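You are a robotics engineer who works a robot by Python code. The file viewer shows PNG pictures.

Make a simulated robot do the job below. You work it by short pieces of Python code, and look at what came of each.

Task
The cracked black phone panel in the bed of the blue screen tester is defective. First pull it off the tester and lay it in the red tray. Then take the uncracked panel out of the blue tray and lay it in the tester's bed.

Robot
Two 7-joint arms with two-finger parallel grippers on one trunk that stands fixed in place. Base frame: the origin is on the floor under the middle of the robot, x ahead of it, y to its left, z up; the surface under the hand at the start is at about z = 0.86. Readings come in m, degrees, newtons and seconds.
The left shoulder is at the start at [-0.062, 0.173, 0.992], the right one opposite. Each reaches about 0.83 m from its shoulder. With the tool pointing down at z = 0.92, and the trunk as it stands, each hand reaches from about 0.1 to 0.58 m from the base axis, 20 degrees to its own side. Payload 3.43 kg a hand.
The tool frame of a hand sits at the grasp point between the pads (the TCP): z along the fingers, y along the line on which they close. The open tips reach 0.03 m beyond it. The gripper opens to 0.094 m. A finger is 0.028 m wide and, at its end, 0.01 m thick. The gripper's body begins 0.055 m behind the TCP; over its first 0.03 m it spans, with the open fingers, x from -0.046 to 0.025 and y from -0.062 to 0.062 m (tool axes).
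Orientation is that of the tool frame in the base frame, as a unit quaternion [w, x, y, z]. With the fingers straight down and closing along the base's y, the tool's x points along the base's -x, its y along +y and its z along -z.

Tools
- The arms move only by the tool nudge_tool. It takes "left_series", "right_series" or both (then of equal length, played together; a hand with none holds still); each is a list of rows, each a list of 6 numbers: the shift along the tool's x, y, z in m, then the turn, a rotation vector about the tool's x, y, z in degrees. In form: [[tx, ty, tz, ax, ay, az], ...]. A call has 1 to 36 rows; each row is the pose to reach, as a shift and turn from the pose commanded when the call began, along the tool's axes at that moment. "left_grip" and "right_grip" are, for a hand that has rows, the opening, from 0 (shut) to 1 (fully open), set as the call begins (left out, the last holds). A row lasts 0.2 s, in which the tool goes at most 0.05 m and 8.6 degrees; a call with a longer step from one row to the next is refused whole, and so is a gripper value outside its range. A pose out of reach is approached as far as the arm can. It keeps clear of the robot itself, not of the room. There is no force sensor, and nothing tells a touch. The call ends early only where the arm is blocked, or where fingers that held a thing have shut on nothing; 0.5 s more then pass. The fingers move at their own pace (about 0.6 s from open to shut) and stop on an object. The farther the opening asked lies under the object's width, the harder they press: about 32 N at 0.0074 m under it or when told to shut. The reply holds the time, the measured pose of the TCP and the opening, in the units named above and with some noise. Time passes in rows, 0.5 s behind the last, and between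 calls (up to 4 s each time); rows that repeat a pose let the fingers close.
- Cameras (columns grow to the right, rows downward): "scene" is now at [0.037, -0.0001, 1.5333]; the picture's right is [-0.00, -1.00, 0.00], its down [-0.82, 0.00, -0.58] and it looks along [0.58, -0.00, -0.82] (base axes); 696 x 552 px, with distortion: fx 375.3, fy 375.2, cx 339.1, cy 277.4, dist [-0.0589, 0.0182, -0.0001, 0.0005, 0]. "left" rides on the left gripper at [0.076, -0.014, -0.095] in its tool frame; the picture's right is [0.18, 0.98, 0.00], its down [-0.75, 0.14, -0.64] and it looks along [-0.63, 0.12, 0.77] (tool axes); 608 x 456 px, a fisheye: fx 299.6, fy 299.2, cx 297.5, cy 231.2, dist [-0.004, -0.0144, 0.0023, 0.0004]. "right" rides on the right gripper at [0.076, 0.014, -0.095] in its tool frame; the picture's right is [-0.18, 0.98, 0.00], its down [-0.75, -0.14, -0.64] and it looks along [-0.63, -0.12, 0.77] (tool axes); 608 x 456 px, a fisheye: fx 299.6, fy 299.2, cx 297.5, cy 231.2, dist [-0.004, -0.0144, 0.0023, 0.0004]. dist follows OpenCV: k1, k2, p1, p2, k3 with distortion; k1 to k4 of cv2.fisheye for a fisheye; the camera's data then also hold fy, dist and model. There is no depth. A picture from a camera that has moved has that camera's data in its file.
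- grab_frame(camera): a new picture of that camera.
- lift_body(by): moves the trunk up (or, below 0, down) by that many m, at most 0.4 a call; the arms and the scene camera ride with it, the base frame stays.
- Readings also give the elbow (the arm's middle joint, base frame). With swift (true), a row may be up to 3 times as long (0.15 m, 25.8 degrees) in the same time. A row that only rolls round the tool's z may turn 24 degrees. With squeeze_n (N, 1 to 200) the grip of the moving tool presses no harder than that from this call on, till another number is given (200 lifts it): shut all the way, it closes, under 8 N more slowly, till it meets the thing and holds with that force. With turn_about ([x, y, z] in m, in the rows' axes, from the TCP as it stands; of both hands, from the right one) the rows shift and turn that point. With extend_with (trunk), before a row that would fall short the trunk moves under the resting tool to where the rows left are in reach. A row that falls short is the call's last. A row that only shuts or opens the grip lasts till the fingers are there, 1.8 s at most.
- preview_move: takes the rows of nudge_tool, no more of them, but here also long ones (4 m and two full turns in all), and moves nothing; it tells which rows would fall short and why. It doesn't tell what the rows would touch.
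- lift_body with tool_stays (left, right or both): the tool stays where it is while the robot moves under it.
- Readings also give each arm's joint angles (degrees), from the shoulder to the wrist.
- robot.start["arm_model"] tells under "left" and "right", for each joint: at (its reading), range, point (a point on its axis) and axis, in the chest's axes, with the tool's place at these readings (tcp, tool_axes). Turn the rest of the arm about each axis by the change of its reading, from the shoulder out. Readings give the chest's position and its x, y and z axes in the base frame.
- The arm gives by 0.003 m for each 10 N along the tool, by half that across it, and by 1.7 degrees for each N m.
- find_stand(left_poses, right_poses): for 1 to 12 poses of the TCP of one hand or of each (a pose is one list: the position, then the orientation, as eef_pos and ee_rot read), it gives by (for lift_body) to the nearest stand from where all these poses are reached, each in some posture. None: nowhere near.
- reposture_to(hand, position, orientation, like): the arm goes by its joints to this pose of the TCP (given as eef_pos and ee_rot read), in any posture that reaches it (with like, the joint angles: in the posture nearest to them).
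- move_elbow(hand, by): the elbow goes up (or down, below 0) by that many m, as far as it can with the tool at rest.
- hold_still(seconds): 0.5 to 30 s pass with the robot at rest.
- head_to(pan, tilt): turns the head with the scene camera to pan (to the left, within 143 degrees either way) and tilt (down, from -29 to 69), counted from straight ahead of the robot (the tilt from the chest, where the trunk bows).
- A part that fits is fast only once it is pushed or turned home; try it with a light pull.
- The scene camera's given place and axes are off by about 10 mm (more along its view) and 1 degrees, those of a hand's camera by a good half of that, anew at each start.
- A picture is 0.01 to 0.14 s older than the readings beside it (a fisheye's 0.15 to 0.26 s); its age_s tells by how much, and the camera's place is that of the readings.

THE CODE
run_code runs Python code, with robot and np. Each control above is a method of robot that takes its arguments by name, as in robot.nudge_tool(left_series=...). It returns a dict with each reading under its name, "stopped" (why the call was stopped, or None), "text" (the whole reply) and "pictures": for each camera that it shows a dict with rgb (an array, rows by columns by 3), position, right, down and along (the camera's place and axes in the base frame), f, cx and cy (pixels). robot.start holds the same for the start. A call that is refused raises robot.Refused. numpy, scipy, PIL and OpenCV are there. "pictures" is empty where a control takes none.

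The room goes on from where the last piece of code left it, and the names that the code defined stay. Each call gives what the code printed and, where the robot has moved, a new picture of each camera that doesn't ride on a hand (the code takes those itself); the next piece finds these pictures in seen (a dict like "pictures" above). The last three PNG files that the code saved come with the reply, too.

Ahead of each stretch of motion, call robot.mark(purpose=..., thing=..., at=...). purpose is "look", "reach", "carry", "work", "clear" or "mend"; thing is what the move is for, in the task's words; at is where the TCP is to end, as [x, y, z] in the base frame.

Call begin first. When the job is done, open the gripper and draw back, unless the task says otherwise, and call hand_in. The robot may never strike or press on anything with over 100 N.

Request:
begin()

```text
The code runs in /workdir/runs/start0.
t: 0.0
left_eef_pos: [0.3477, 0.2524, 1.1051]
left_ee_rot: [0.0, 0.0, 1.0, 0.0]
left_grip_width: 0.0941
left_joint angles: [-7.0, 5.8, 2.0, 78.8, -21.2, 89.4, 6.5]
left_elbow: [0.0496, 0.2721, 1.2791]
right_eef_pos: [0.3543, -0.0782, 1.153]
right_ee_rot: [0.0, 0.0, 1.0, -0.001]
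right_grip_width: 0.0938
right_joint angles: [-33.0, 18.7, 0.7, 64.1, -22.0, 100.2, 28.8]
right_elbow: [0.0966, -0.204, 1.2734]
trunk travel left (down, up): [-0.269, 0.066]
chest position: [-0.0914, -0.0007, 0.9959]
chest axes: [[0.9885, 0.0, -0.1514], [0.0, 1.0, 0.0], [0.1514, 0.0, 0.9885]]
head pan, tilt: [-0.1, 54.9]
at 0 s; pictures: scene
```

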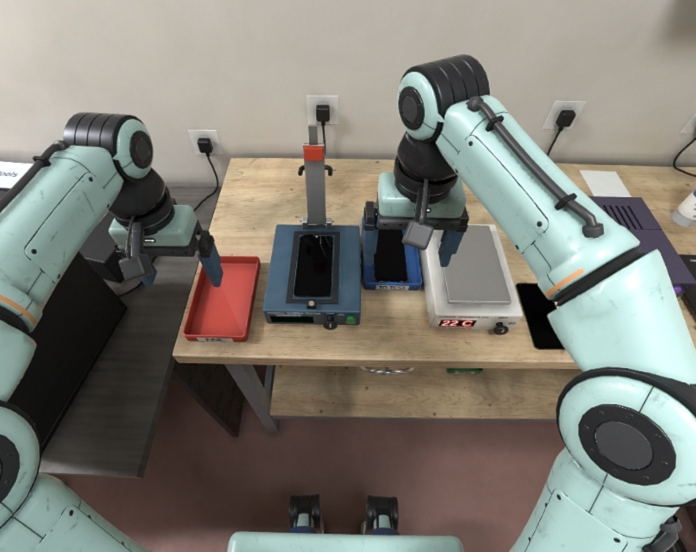

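```python
from PIL import Image
import cv2, json
print(robot.start.keys())
print(robot.start['arm_model'])
P={}
for c in ['scene','left','right']:
    r=robot.grab_frame(camera=c)
    P[c]=r['pictures'][c]
    print(c,{k:v for k,v in P[c].items() if k!='rgb'})
im=Image.fromarray(P['scene']['rgb']).crop((170,110,540,360)).resize((1480,1000),Image.LANCZOS); im.save('s.png')
Image.fromarray(P['left']['rgb']).resize((1216,912),Image.LANCZOS).save('l.png')
Image.fromarray(P['right']['rgb']).resize((1216,912),Image.LANCZOS).save('r.png')
```

```text
dict_keys(['stopped', 'text', 't', 'left_eef_pos', 'left_ee_rot', 'left_grip_width', 'left_joint angles', 'left_elbow', 'right_eef_pos', 'right_ee_rot', 'right_grip_width', 'right_joint angles', 'right_elbow', 'trunk travel left (down, up)', 'chest position', 'chest axes', 'head pan, tilt', 'pictures', 'arm_model'])
{'left': {'at': [-6.97, 5.77, 1.97, 78.84, -21.17, 89.44, 6.46], 'range': [[-129.0, 129.0], [-84.0, 118.0], [-147.0, 147.0], [2.0, 147.0], [-164.0, 164.0], [-115.0, 115.0], [-172.0, 172.0]], 'point': [[0.03, 0.1192, -0.1485], [0.03, 0.1734, 0.0], [0.0396, 0.2053, 0.0908], [0.097, 0.2734, 0.3012], [0.1874, 0.2754, 0.3476], [0.3865, 0.2526, 0.3762], [0.3971, 0.2525, 0.307]], 'axis': [[0.0, 0.3429, 0.9394], [0.1213, 0.9324, -0.3404], [-0.0997, -0.3297, -0.9388], [0.1553, 0.9268, -0.342], [-0.9836, 0.1126, -0.1412], [0.1114, 0.9936, 0.0166], [-0.1517, 0.0005, 0.9884]], 'slides': [False, False, False, False, False, False, False], 'tcp': [0.4176, 0.2524, 0.1736], 'tool_axes': [[-0.9884, 0.0001, -0.1517], [0.0002, 1.0, -0.0005], [0.1517, -0.0005, -0.9884]]}, 'right': {'at': [-33.01, 18.68, 0.72, 64.14, -22.05, 100.2, 28.81], 'range': [[-129.0, 129.0], [-84.0, 118.0], [-147.0, 147.0], [2.0, 147.0], [-164.0, 164.0], [-115.0, 115.0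], [-172.0, 172.0]], 'point': [[0.03, -0.1192, -0.1485], [0.03, -0.1734, 0.0], [0.056, -0.189, 0.0919], [0.1445, -0.2039, 0.3019], [0.2196, -0.1733, 0.3633], [0.3867, -0.0774, 0.4252], [0.3973, -0.0774, 0.356]], 'axis': [[0.0, 0.3429, -0.9394], [-0.5448, 0.7877, 0.2875], [0.2685, -0.161, 0.9497], [-0.5547, 0.7802, 0.2891], [0.8258, 0.4737, 0.306], [-0.4759, 0.8765, -0.0726], [0.1516, 0.0005, -0.9885]], 'slides': [False, False, False, False, False, False, False], 'tcp': [0.4177, -0.0773, 0.2226], 'tool_axes': [[-0.9885, 0.0005, -0.1516], [0.0004, 1.0, 0.0005], [0.1516, 0.0005, -0.9885]]}}
scene {'position': array([ 3.7000e-02, -1.0000e-04,  1.5333e+00]), 'right': array([-0.0017, -1.    ,  0.    ]), 'down': array([-0.8177,  0.0014, -0.5757]), 'along': array([ 0.5757, -0.001 , -0.8177]), 'f': 375.3, 'cx': 339.1, 'cy': 277.4, 'fy': 375.2, 'dist': array([-0.0589,  0.0182, -0.0001,  0.0005,  0.    ]), 'model': 'radial', 'age_s': 0.042}
left {'position': array([0.2717, 0.2375, 1.1987]), 'right': array([-1.830e-01,  9.831e-01, -9.000e-04]), 'down': array([0.7532, 0.1408, 0.6426]), 'along': array([ 0.6318,  0.1169, -0.7663]), 'f': 299.6, 'cx': 297.5, 'cy': 231.2, 'fy': 299.2, 'dist': array([-0.004 , -0.0144,  0.0023,  0.0004]), 'model': 'fisheye', 'age_s': 0.199}
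right {'position': array([ 0.2783, -0.0626,  1.2484]), 'right': array([0.1837, 0.983 , 0.0029]), 'down': array([ 0.7532, -0.1426,  0.6421]), 'along': array([ 0.6316, -0.1157, -0.7666]), 'f': 299.6, 'cx': 297.5, 'cy': 231.2, 'fy': 299.2, 'dist': array([-0.004 , -0.0144,  0.0023,  0.0004]), 'model': 'fisheye', 'age_s': 0.201}
at 0 s; pictures: s.png, l.png, r.png
```

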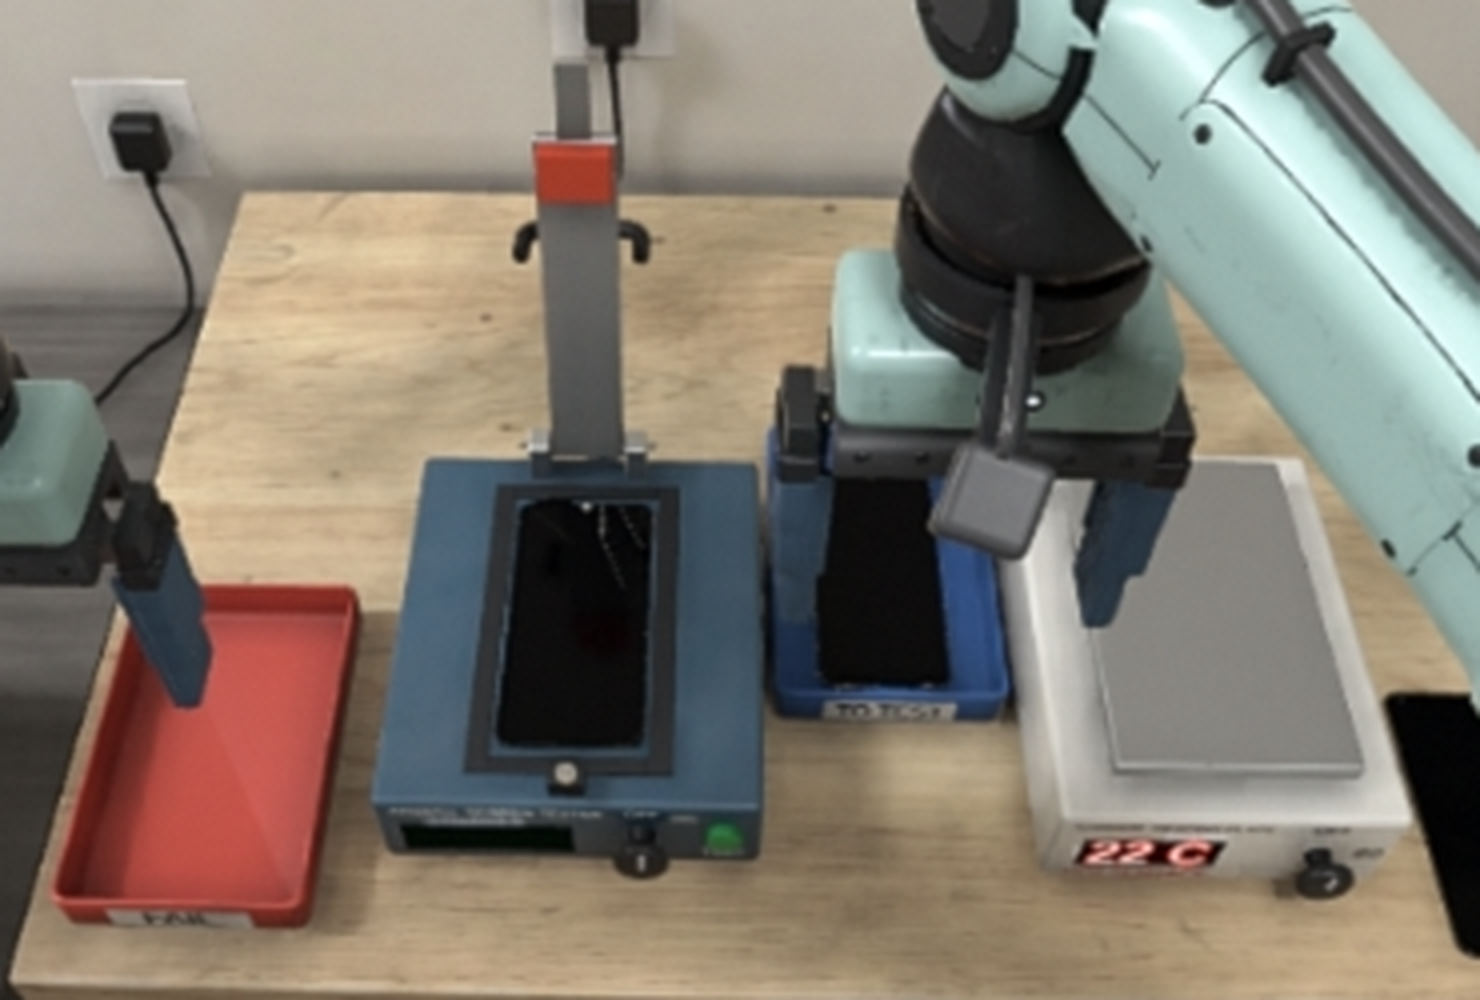

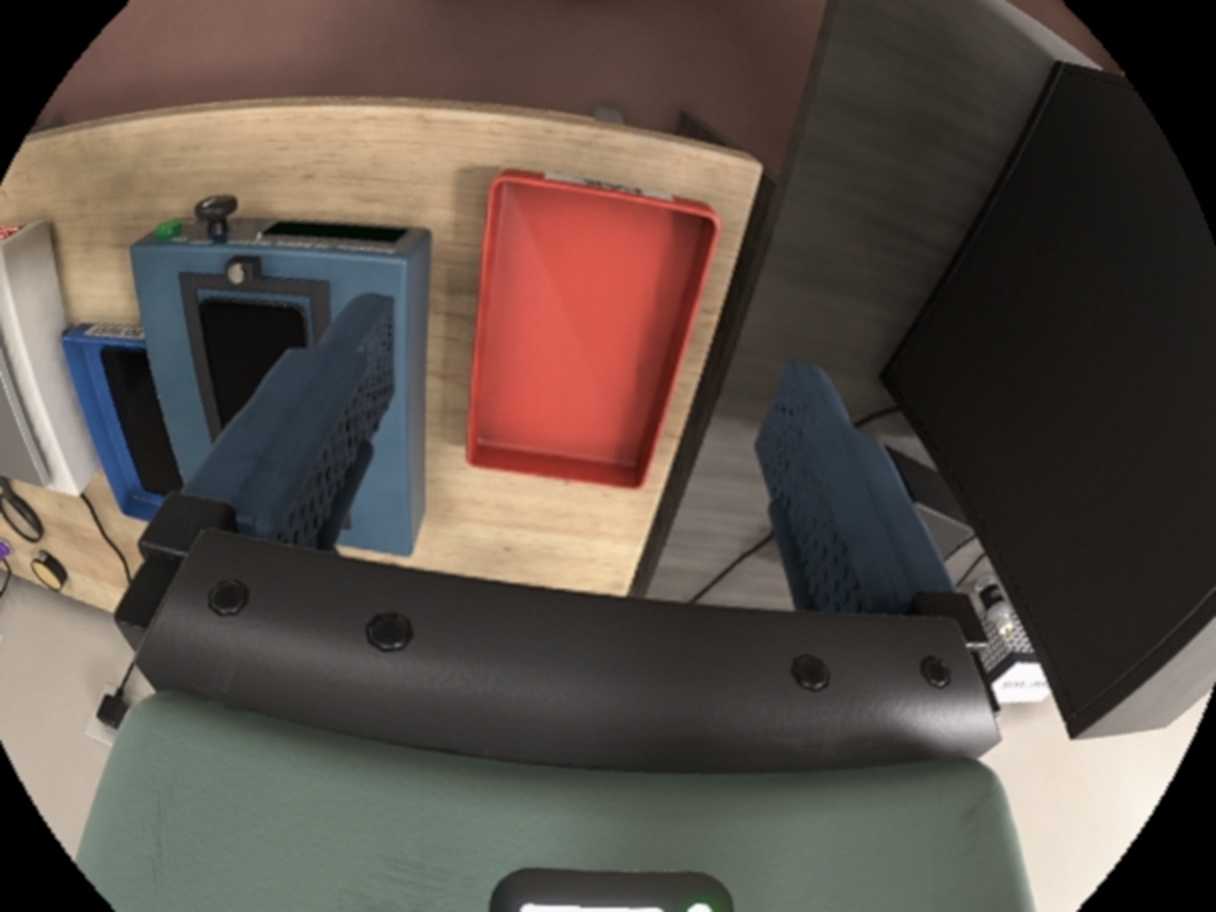

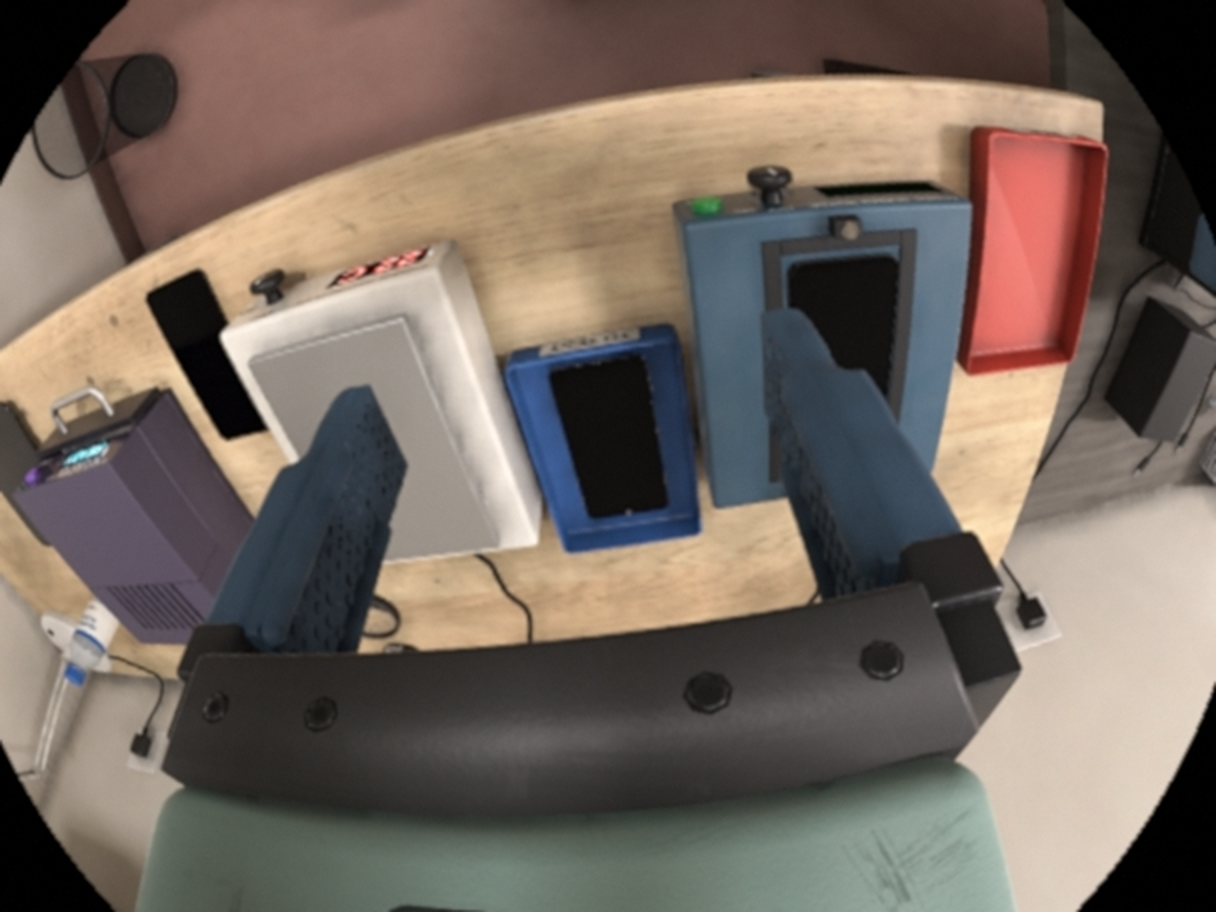

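```python
def avg(c,n=8):
    fr=[robot.grab_frame(camera=c)['pictures'][c] for _ in range(n)]
    p=dict(fr[-1]); p['rgb']=np.mean([f['rgb'].astype(float) for f in fr],0)
    for k in ['position','right','down','along']:
        p[k]=np.mean([f[k] for f in fr],0)
    return p
from PIL import ImageDraw
def zoom(p,box,s,name,gamma=1.0,grid=10,pts=None,lines=None):
    a=np.clip(p['rgb'].astype(float)/255,0,1)**gamma*255
    im=Image.fromarray(a.astype(np.uint8)).crop(box).resize(((box[2]-box[0])*s,(box[3]-box[1])*s),Image.BICUBIC)
    d=ImageDraw.Draw(im)
    f=lambda u,v:((u-box[0]+.5)*s,(v-box[1]+.5)*s)
    if grid:
        for u in range((box[0]//grid+1)*grid,box[2],grid):
            x,_=f(u,0); d.line([x,0,x,8],fill=(255,255,0)); d.text((x+2,8),str(u),fill=(255,255,0))
        for v in range((box[1]//grid+1)*grid,box[3],grid):
            _,y=f(0,v); d.line([0,y,8,y],fill=(255,255,0)); d.text((10,y-5),str(v),fill=(255,255,0))
    if pts is not None:
        for u,v in pts:
            x,y=f(u,v); d.ellipse([x-3,y-3,x+3,y+3],outline=(0,255,0))
    if lines is not None:
        for L in lines:
            d.line([f(*q) for q in L],fill=(0,255,0))
    im.save(name)
A={c:avg(c) for c in ['scene','left','right']}
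zoom(A['scene'],(255,205,375,335),9,'s.png',0.6)
zoom(A['left'],(55,85,225,290),6,'l.png',0.6)
zoom(A['right'],(325,70,495,265),6,'r.png',0.6)
```

```text
at 0 s; pictures: s.png, l.png, r.png
```

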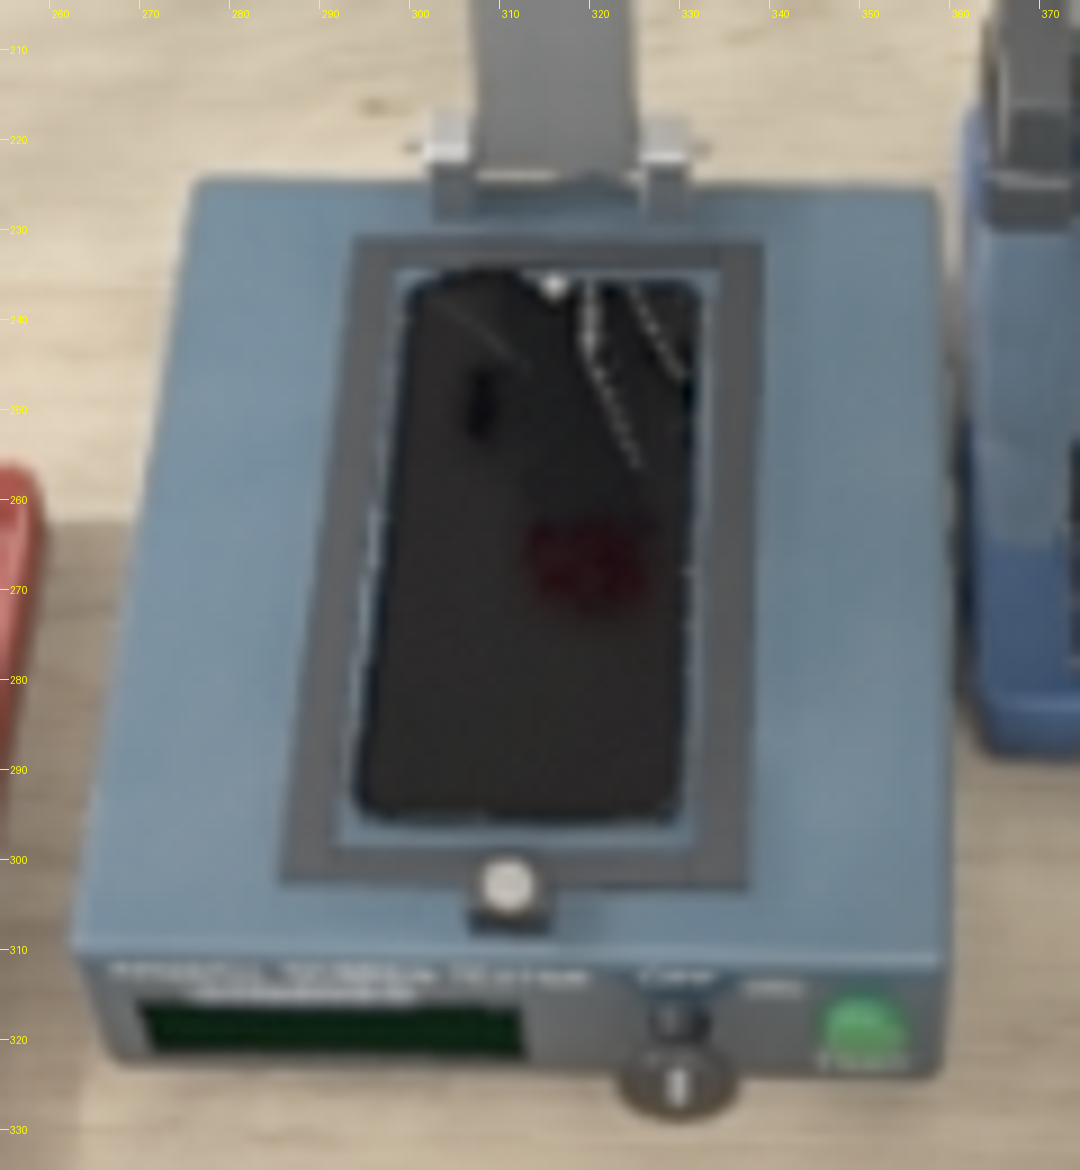

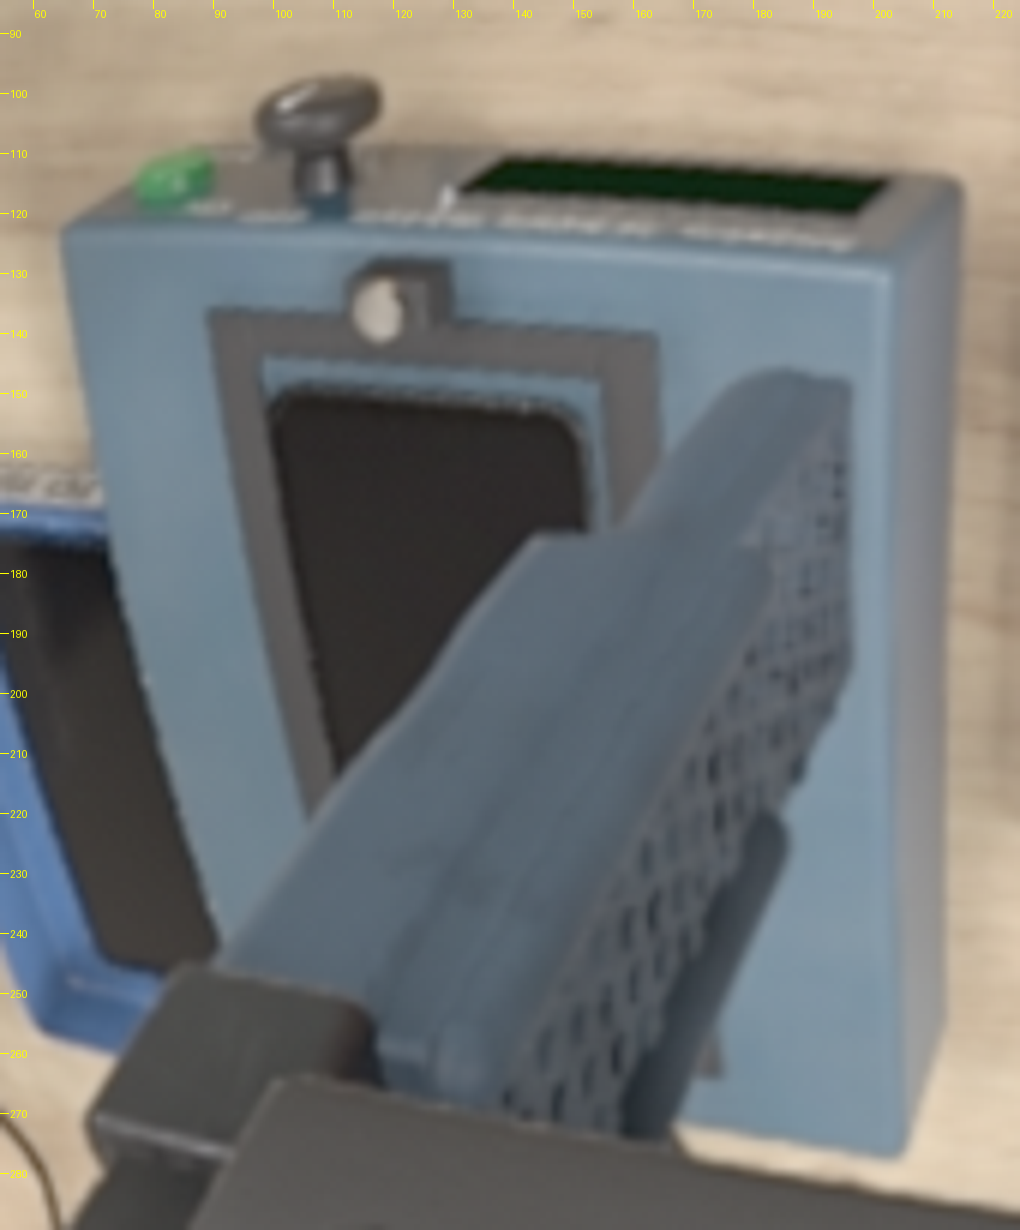

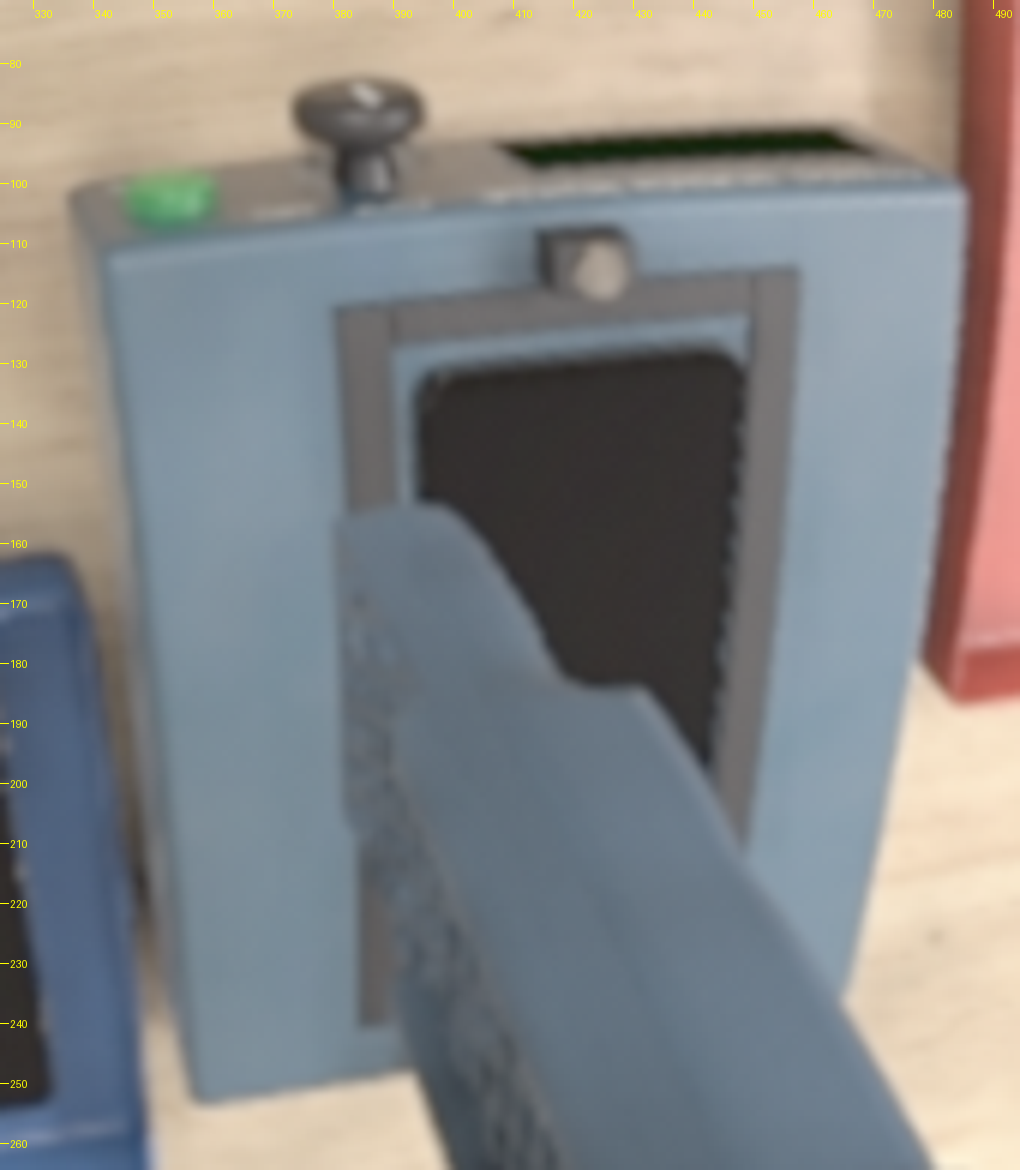

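```python
zoom(A['scene'],(350,205,450,305),10,'s.png',0.6)
zoom(A['scene'],(165,240,275,370),9,'l.png',0.8)
zoom(A['right'],(240,150,365,285),9,'r.png',0.6)
```

```text
at 0 s; pictures: s.png, l.png, r.png
```

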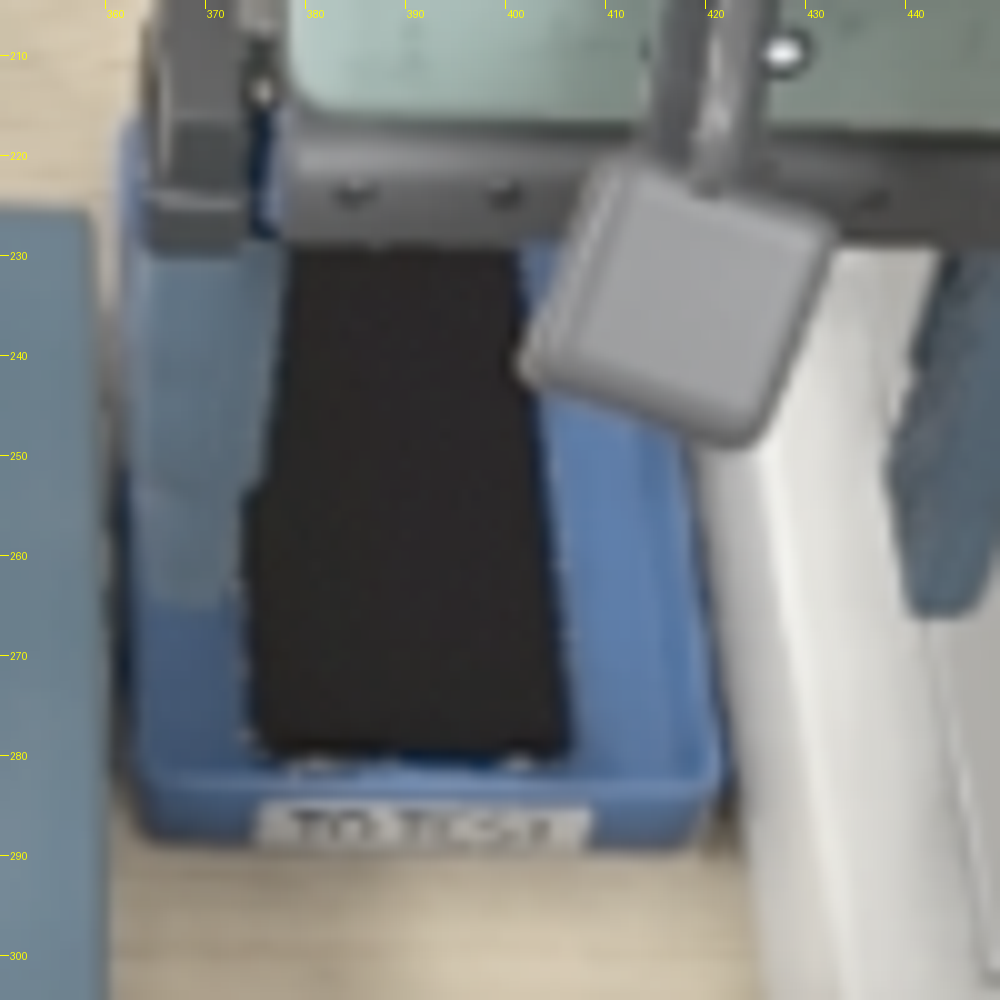

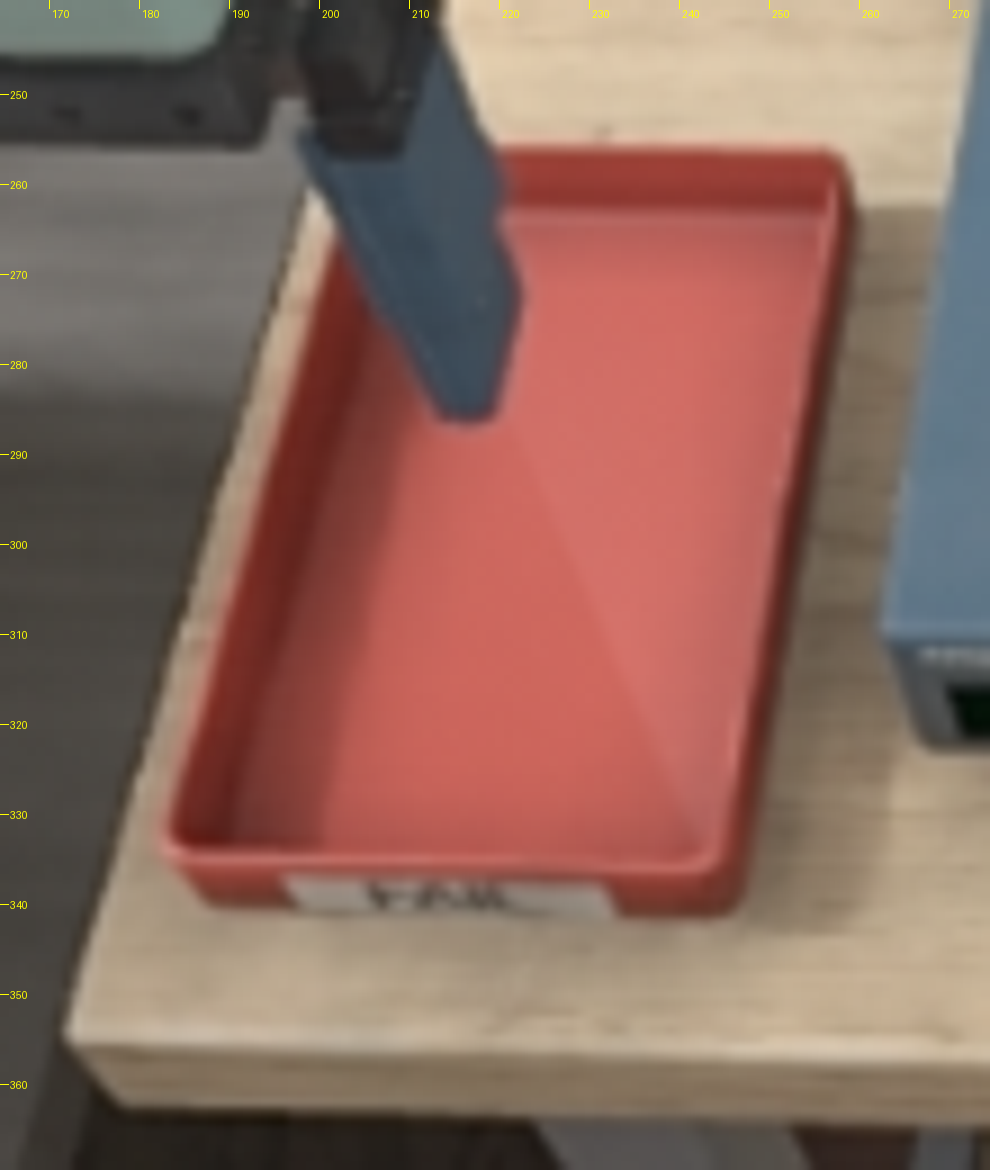

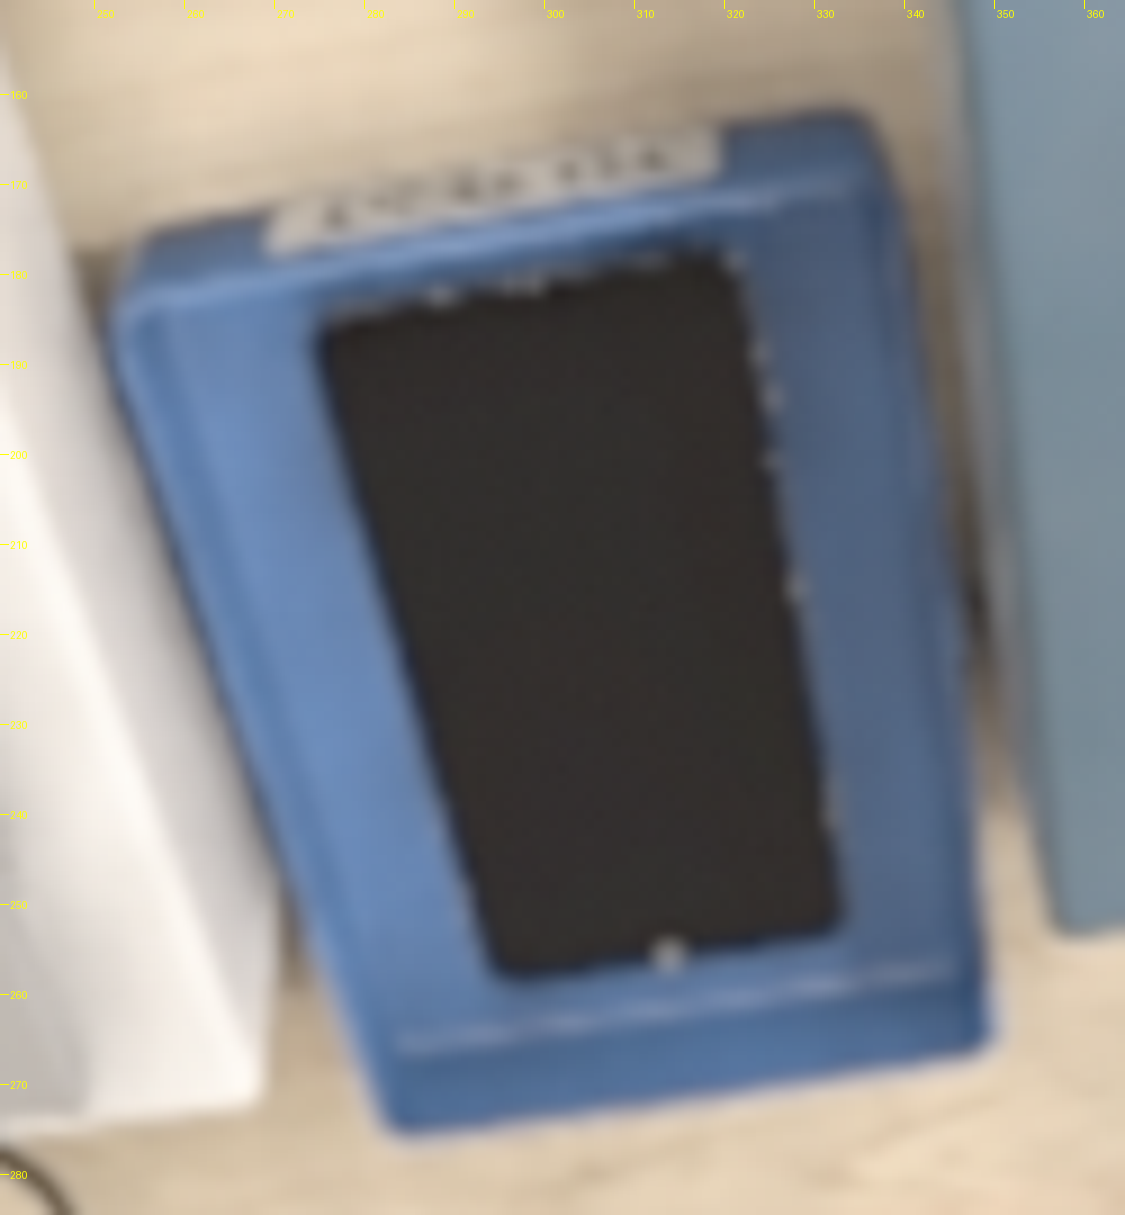

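```python
zoom(A['scene'],(275,110,355,240),9,'s.png',0.8)
zoom(A['left'],(220,65,395,255),6,'l.png',0.8)
zoom(A['right'],(465,35,575,200),7,'r.png',0.8)
```

```text
at 0 s; pictures: s.png, l.png, r.png
```

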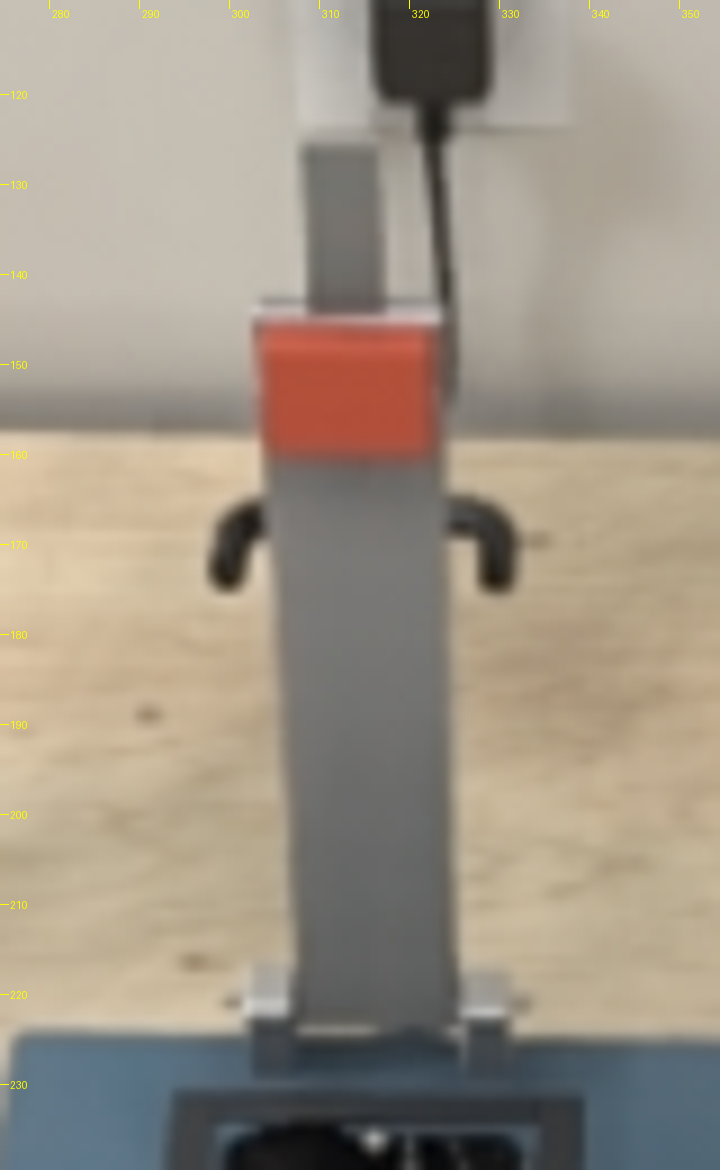

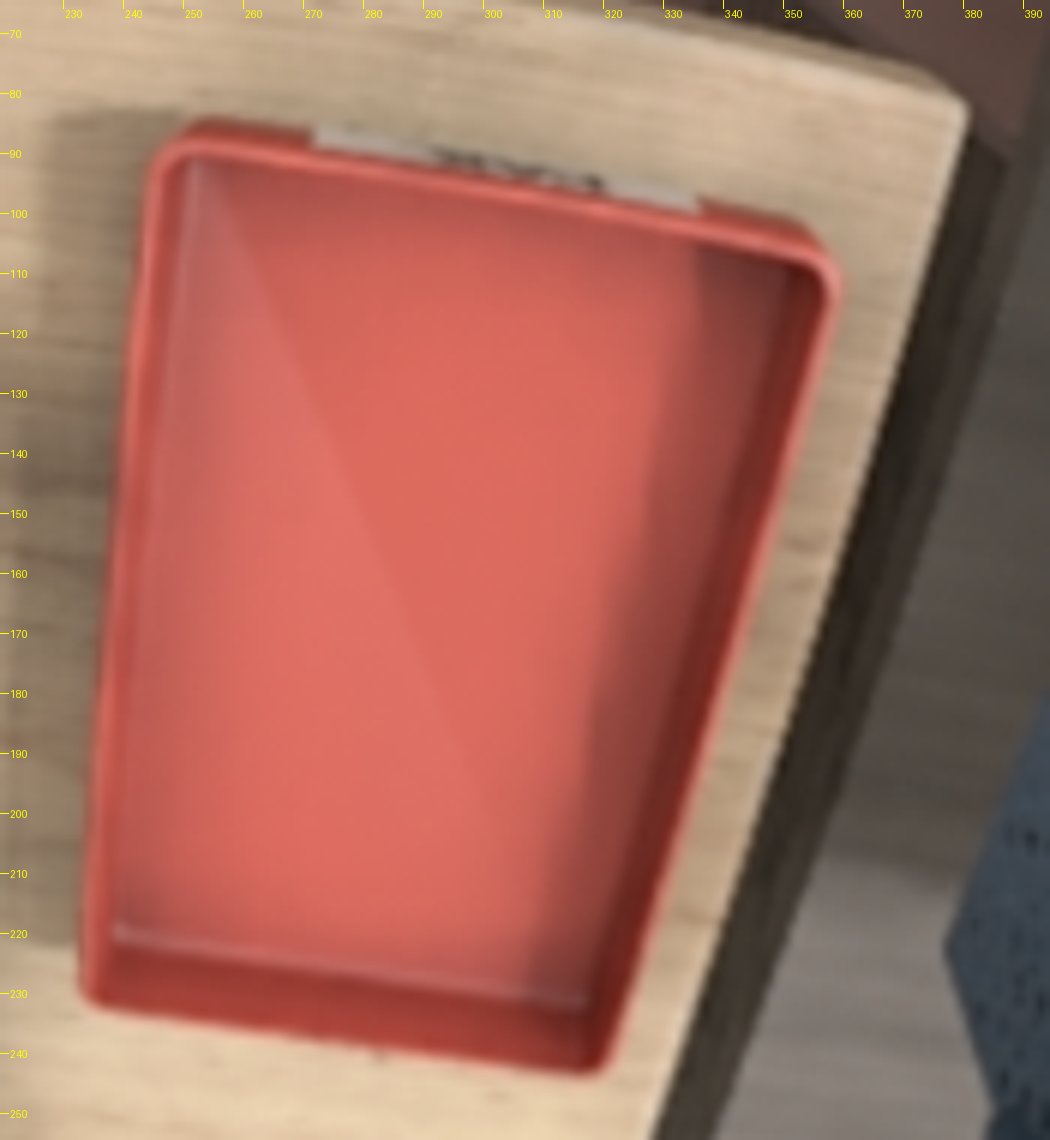

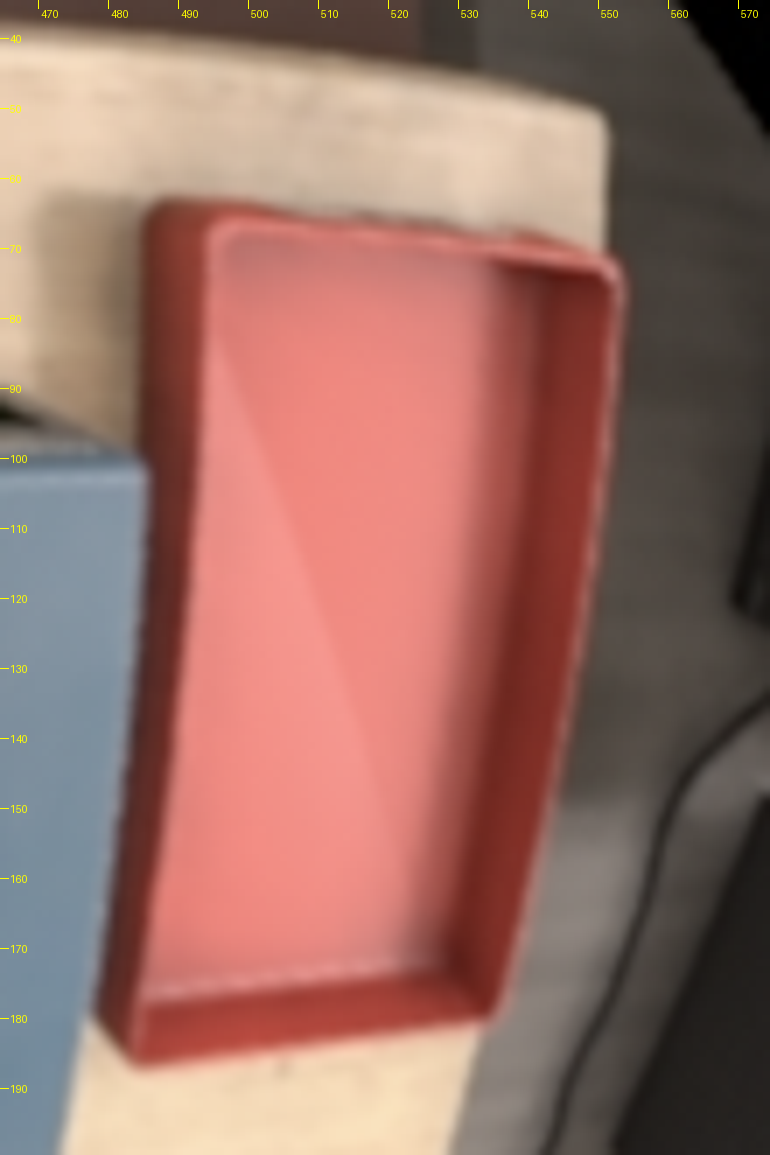

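```python
from scipy.spatial.transform import Rotation as Rot
from scipy.optimize import least_squares
np.set_printoptions(precision=4,suppress=True,linewidth=160)
def camRt(p,d=None):
    R=np.stack([p['right'],p['down'],p['along']],1); U,_,Vt=np.linalg.svd(R); R=U@Vt
    t=np.array(p['position'],float)
    if d is not None:
        t=t+R@d[:3]; R=R@Rot.from_rotvec(d[3:6]).as_matrix()
    return R,t
def proj(p,X,d=None):
    R,t=camRt(p,d); Y=(np.atleast_2d(X)-t)@R; k=p['dist']
    if p['model']=='fisheye':
        r=np.hypot(Y[:,0],Y[:,1])+1e-12; th=np.arctan2(r,Y[:,2])
        td=th*(1+k[0]*th**2+k[1]*th**4+k[2]*th**6+k[3]*th**8)
        x=Y[:,0]/r*td; y=Y[:,1]/r*td
    else:
        a=Y[:,0]/Y[:,2]; b=Y[:,1]/Y[:,2]; r2=a*a+b*b; g=1+k[0]*r2+k[1]*r2**2+k[4]*r2**3
        x=a*g+2*k[2]*a*b+k[3]*(r2+2*a*a); y=b*g+k[2]*(r2+2*b*b)+2*k[3]*a*b
    return np.stack([p['f']*x+p['cx'],p['fy']*y+p['cy']],1)
def ray(p,uv,d=None):
    R,t=camRt(p,d); K=np.array([[p['f'],0,p['cx']],[0,p['fy'],p['cy']],[0,0,1]])
    q=np.array(uv,float).reshape(1,1,2)
    n=(cv2.fisheye.undistortPoints(q,K,np.array(p['dist'])) if p['model']=='fisheye' else cv2.undistortPoints(q,K,np.array(p['dist']))).ravel()
    v=R@np.array([n[0],n[1],1]); return t,v/np.linalg.norm(v)
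def onz(p,uv,z,d=None):
    t,v=ray(p,uv,d); return t+v*(z-t[2])/v[2]
def Z(b,s): return lambda x,y:(b[0]+x/s-.5,b[1]+y/s-.5)
s1=Z((255,205),9); l1=Z((55,85),6); r1=Z((325,70),6); s2=Z((165,240),9); l2=Z((220,65),6); r2=Z((465,35),7); s3=Z((350,205),10); r3=Z((240,150),9)
obs={
'oNL':{'scene':s1(278,884),'left':l1(657,333),'right':r1(800,266)},
'oNR':{'scene':s1(749,891),'left':l1(206,309),'right':r1(333,306)},
'oFL':{'scene':s1(354,236),'left':l1(723,1079)},
'oFR':{'scene':s1(765,241),'right':r1(358,1028)},
'iNL':{'scene':s1(335,845),'left':l1(600,378),'right':r1(750,315)},
'iNR':{'scene':s1(693,849),'left':l1(262,355),'right':r1(392,348)},
'mag':{'scene':s1(508,885),'left':l1(378,310),'right':r1(601,269)},
'dLT':{'scene':s1(138,1003),'left':l1(857,215),'right':r1(880,154)},
'dRT':{'scene':s1(522,1008),'left':l1(455,191),'right':r1(530,168)},
'dLB':{'scene':s1(148,1052),'left':l1(893,179),'right':r1(836,130)},
'dRB':{'scene':s1(528,1059),'left':l1(503,155),'right':r1(493,144)},
'knot':{'scene':s2(602,133),'left':l2(379,1057),'right':r2(283,1067)},
'tcorner':{'scene':s2(63,1038),'left':l2(970,103),'right':r2(608,112)},
'tNL':{'scene':s1(72,945),'left':l1(885,277),'right':r1(965,197)},
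'tNR':{'scene':s1(945,962),'left':l1(63,235),'right':r1(110,262)},
'tFL':{'scene':s1(195,177),'left':l1(905,1160)},
'tFR':{'scene':s1(937,187),'right':r1(195,1107)},
'labLT':{'scene':s3(257,800),'right':r3(722,173)},
'labRT':{'scene':s3(594,806),'right':r3(263,259)},
'failL':{'scene':s2(283,874),'left':l2(703,214)},
'failR':{'scene':s2(609,884),'left':l2(311,146)},
'redFloorFR':{'left':l2(113,932),'right':r2(143,995)},
'redFloorFL':{'left':l2(588,1003),'right':r2(445,961)},
}
cams=['scene','left','right']; names=list(obs)
def tri(o,D={},PP=None):
    PP=PP or A
    M=np.zeros((3,3)); b=np.zeros(3)
    for c,uv in o.items():
        t,v=ray(PP[c],uv,D.get(c)); Q=np.eye(3)-np.outer(v,v); M+=Q; b+=Q@t
    return np.linalg.solve(M,b)
X0=np.array([tri(obs[n]) for n in names])
sig={'scene':np.array([.006,.006,.01]+[np.radians(.7)]*3),'left':np.array([.0035,.0035,.005]+[np.radians(.4)]*3)}; sig['right']=sig['left']
def res(x):
    D={c:x[6*i:6*i+6] for i,c in enumerate(cams)}; X=x[18:].reshape(-1,3); r=[]
    for n,Xn in zip(names,X):
        for c,uv in obs[n].items(): r+=list((proj(A[c],Xn,D[c])[0]-uv)/0.5)
    for c in cams: r+=list(D[c]/sig[c])
    zz=X[:6,2]; r+=list((zz-zz.mean())/0.0005)
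    return np.array(r)
sol=least_squares(res,np.r_[np.zeros(18),X0.ravel()],loss='soft_l1',x_scale=0.01)
D={c:sol.x[6*i:6*i+6] for i,c in enumerate(cams)}; X=sol.x[18:].reshape(-1,3)
for c in cams: print(c,D[c][:3],np.degrees(D[c][3:]))
for n,a,b in zip(names,X0,X): print(n,a,b,[np.round(proj(A[c],b,D[c])[0]-uv,1).tolist() for c,uv in obs[n].items()])
C=np.linalg.inv(sol.jac.T@sol.jac); print(np.sqrt(np.diag(C))[18:24])
```

```text
scene [-0.0059  0.0039 -0.0147] [ 0.1409 -0.5101 -1.1944]
left [-0.0021  0.0017 -0.0004] [ 0.6911 -0.265  -0.2141]
right [ 0.0002 -0.0008  0.0025] [-0.0535  0.1913  0.3512]
oNL [0.4068 0.1117 0.9161] [0.4023 0.115  0.9214] [[-0.1, 0.1], [-0.0, 0.1], [-0.1, -0.0]]
oNR [0.408  0.009  0.9136] [0.4031 0.0133 0.9215] [[-0.0, 0.1], [0.1, -0.2], [-0.0, 0.2]]
oFL [0.6274 0.1047 0.8881] [0.5905 0.1153 0.9214] [[0.0, -0.1], [0.0, -0.0]]
oFR [ 0.5322 -0.0015  0.9846] [0.5912 0.0139 0.9214] [[-0.1, -0.1], [-0.1, -0.0]]
iNL [0.4171 0.1    0.916 ] [0.4124 0.1033 0.9215] [[0.0, 0.2], [0.1, 0.2], [-0.1, -0.2]]
iNR [0.4188 0.0211 0.9124] [0.4131 0.0254 0.9212] [[0.1, 0.3], [-0.4, 0.2], [0.4, -0.0]]
mag [0.4001 0.0604 0.9281] [0.3957 0.0641 0.9344] [[-0.1, 0.0], [-0.0, -0.1], [-0.0, 0.1]]
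dLT [0.3885 0.143  0.8964] [0.3843 0.1459 0.9011] [[-0.1, -0.1], [-0.0, 0.1], [-0.1, -0.1]]
dRT [0.3897 0.059  0.8932] [0.3851 0.0624 0.9002] [[-0.1, 0.1], [-0.1, -0.2], [-0.0, 0.3]]
dLB [0.3887 0.1438 0.8745] [0.3843 0.1465 0.8798] [[0.1, -0.3], [0.1, 0.2], [-0.0, -0.5]]
dRB [0.3898 0.0587 0.8706] [0.3851 0.0619 0.8785] [[0.0, -0.2], [0.0, -0.1], [-0.0, -0.1]]
knot [0.5732 0.2615 0.8583] [0.5686 0.2656 0.8605] [[0.1, 0.0], [0.0, -0.2], [0.1, 0.3]]
tcorner [0.3159 0.3278 0.8709] [0.3138 0.3371 0.8606] [[0.3, 0.2], [0.1, -0.1], [0.1, 0.4]]
tNL [0.3921 0.1543 0.9157] [0.3881 0.1571 0.9199] [[0.3, -0.4], [0.1, 0.1], [0.0, -0.3]]
tNR [ 0.3945 -0.0335  0.9076] [ 0.3896 -0.0284  0.917 ] [[-0.3, -0.2], [-0.0, -0.1], [-0.2, -0.0]]
tFL [0.6604 0.1513 0.8769] [0.6151 0.1587 0.916 ] [[-0.1, -0.2], [-0.0, -0.1]]
tFR [ 0.535  -0.0381  0.9979] [ 0.6092 -0.0291  0.9226] [[-0.0, 0.0], [-0.0, 0.0]]
labLT [ 0.4482 -0.0689  0.9285] [ 0.4759 -0.0653  0.8824] [[0.1, 0.1], [0.1, 0.1]]
labRT [ 0.4828 -0.1458  0.8713] [ 0.4802 -0.1385  0.8767] [[0.2, -0.0], [0.1, -0.0]]
failL [0.3565 0.2888 0.8671] [0.3436 0.2887 0.8838] [[-0.1, 0.1], [-0.1, 0.0]]
failR [0.36   0.2172 0.8547] [0.3453 0.2185 0.8791] [[-0.1, 0.2], [-0.1, 0.1]]
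redFloorFR [0.5307 0.2025 0.8755] [0.5264 0.1988 0.8808] [[-0.0, 0.3], [-0.1, -0.3]]
redFloorFL [0.5418 0.3173 0.8603] [0.5377 0.3119 0.8656] [[0.0, -0.2], [0.1, 0.2]]
[0.0046 0.0034 0.0073 0.0046 0.0034 0.0073]
at 0 s; pictures: none, as the robot has not moved
```

```python
from scipy.ndimage import map_coordinates
def ortho(p,d,xr,yr,z,res=0.00025,gamma=0.6):
    xs=np.arange(xr[1],xr[0],-res); ys=np.arange(yr[1],yr[0],-res)
    XX,YY=np.meshgrid(xs,ys,indexing='ij')
    uv=proj(p,np.stack([XX.ravel(),YY.ravel(),np.full(XX.size,z)],1),d).astype(np.float32)
    a=(np.clip(p['rgb']/255.,0,1)**gamma*255).astype(np.uint8)
    o=cv2.remap(a,uv[:,0].reshape(XX.shape),uv[:,1].reshape(XX.shape),cv2.INTER_CUBIC)
    im=Image.fromarray(o); dr=ImageDraw.Draw(im)
    for x in np.arange(np.ceil(xr[0]*100),xr[1]*100)/100:
        y=(xr[1]-x)/res; dr.line([0,y,10,y],fill=(255,255,0)); dr.text((12,y-5),'%.2f'%x,fill=(255,255,0))
    for y in np.arange(np.ceil(yr[0]*100),yr[1]*100)/100:
        x=(yr[1]-y)/res; dr.line([x,0,x,10],fill=(255,255,0)); dr.text((x-10,12),'%.2f'%y,fill=(255,255,0))
    return im
def hcat(ims,name):
    W=sum(i.width for i in ims); o=Image.new('RGB',(W,max(i.height for i in ims))); x=0
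    for i in ims: o.paste(i,(x,0)); x+=i.width
    o.save(name)
hcat([ortho(A[c],D[c],(0.38,0.62),(0.0,0.13),0.9215) for c in cams],'a.png')
hcat([ortho(A[c],D[c],(0.46,0.72),(-0.18,-0.03),0.868) for c in cams],'b.png')
hcat([ortho(A[c],D[c],(0.32,0.58),(0.18,0.33),0.883) for c in cams],'c.png')
```

```text
at 0 s; pictures: a.png, b.png, c.png
```

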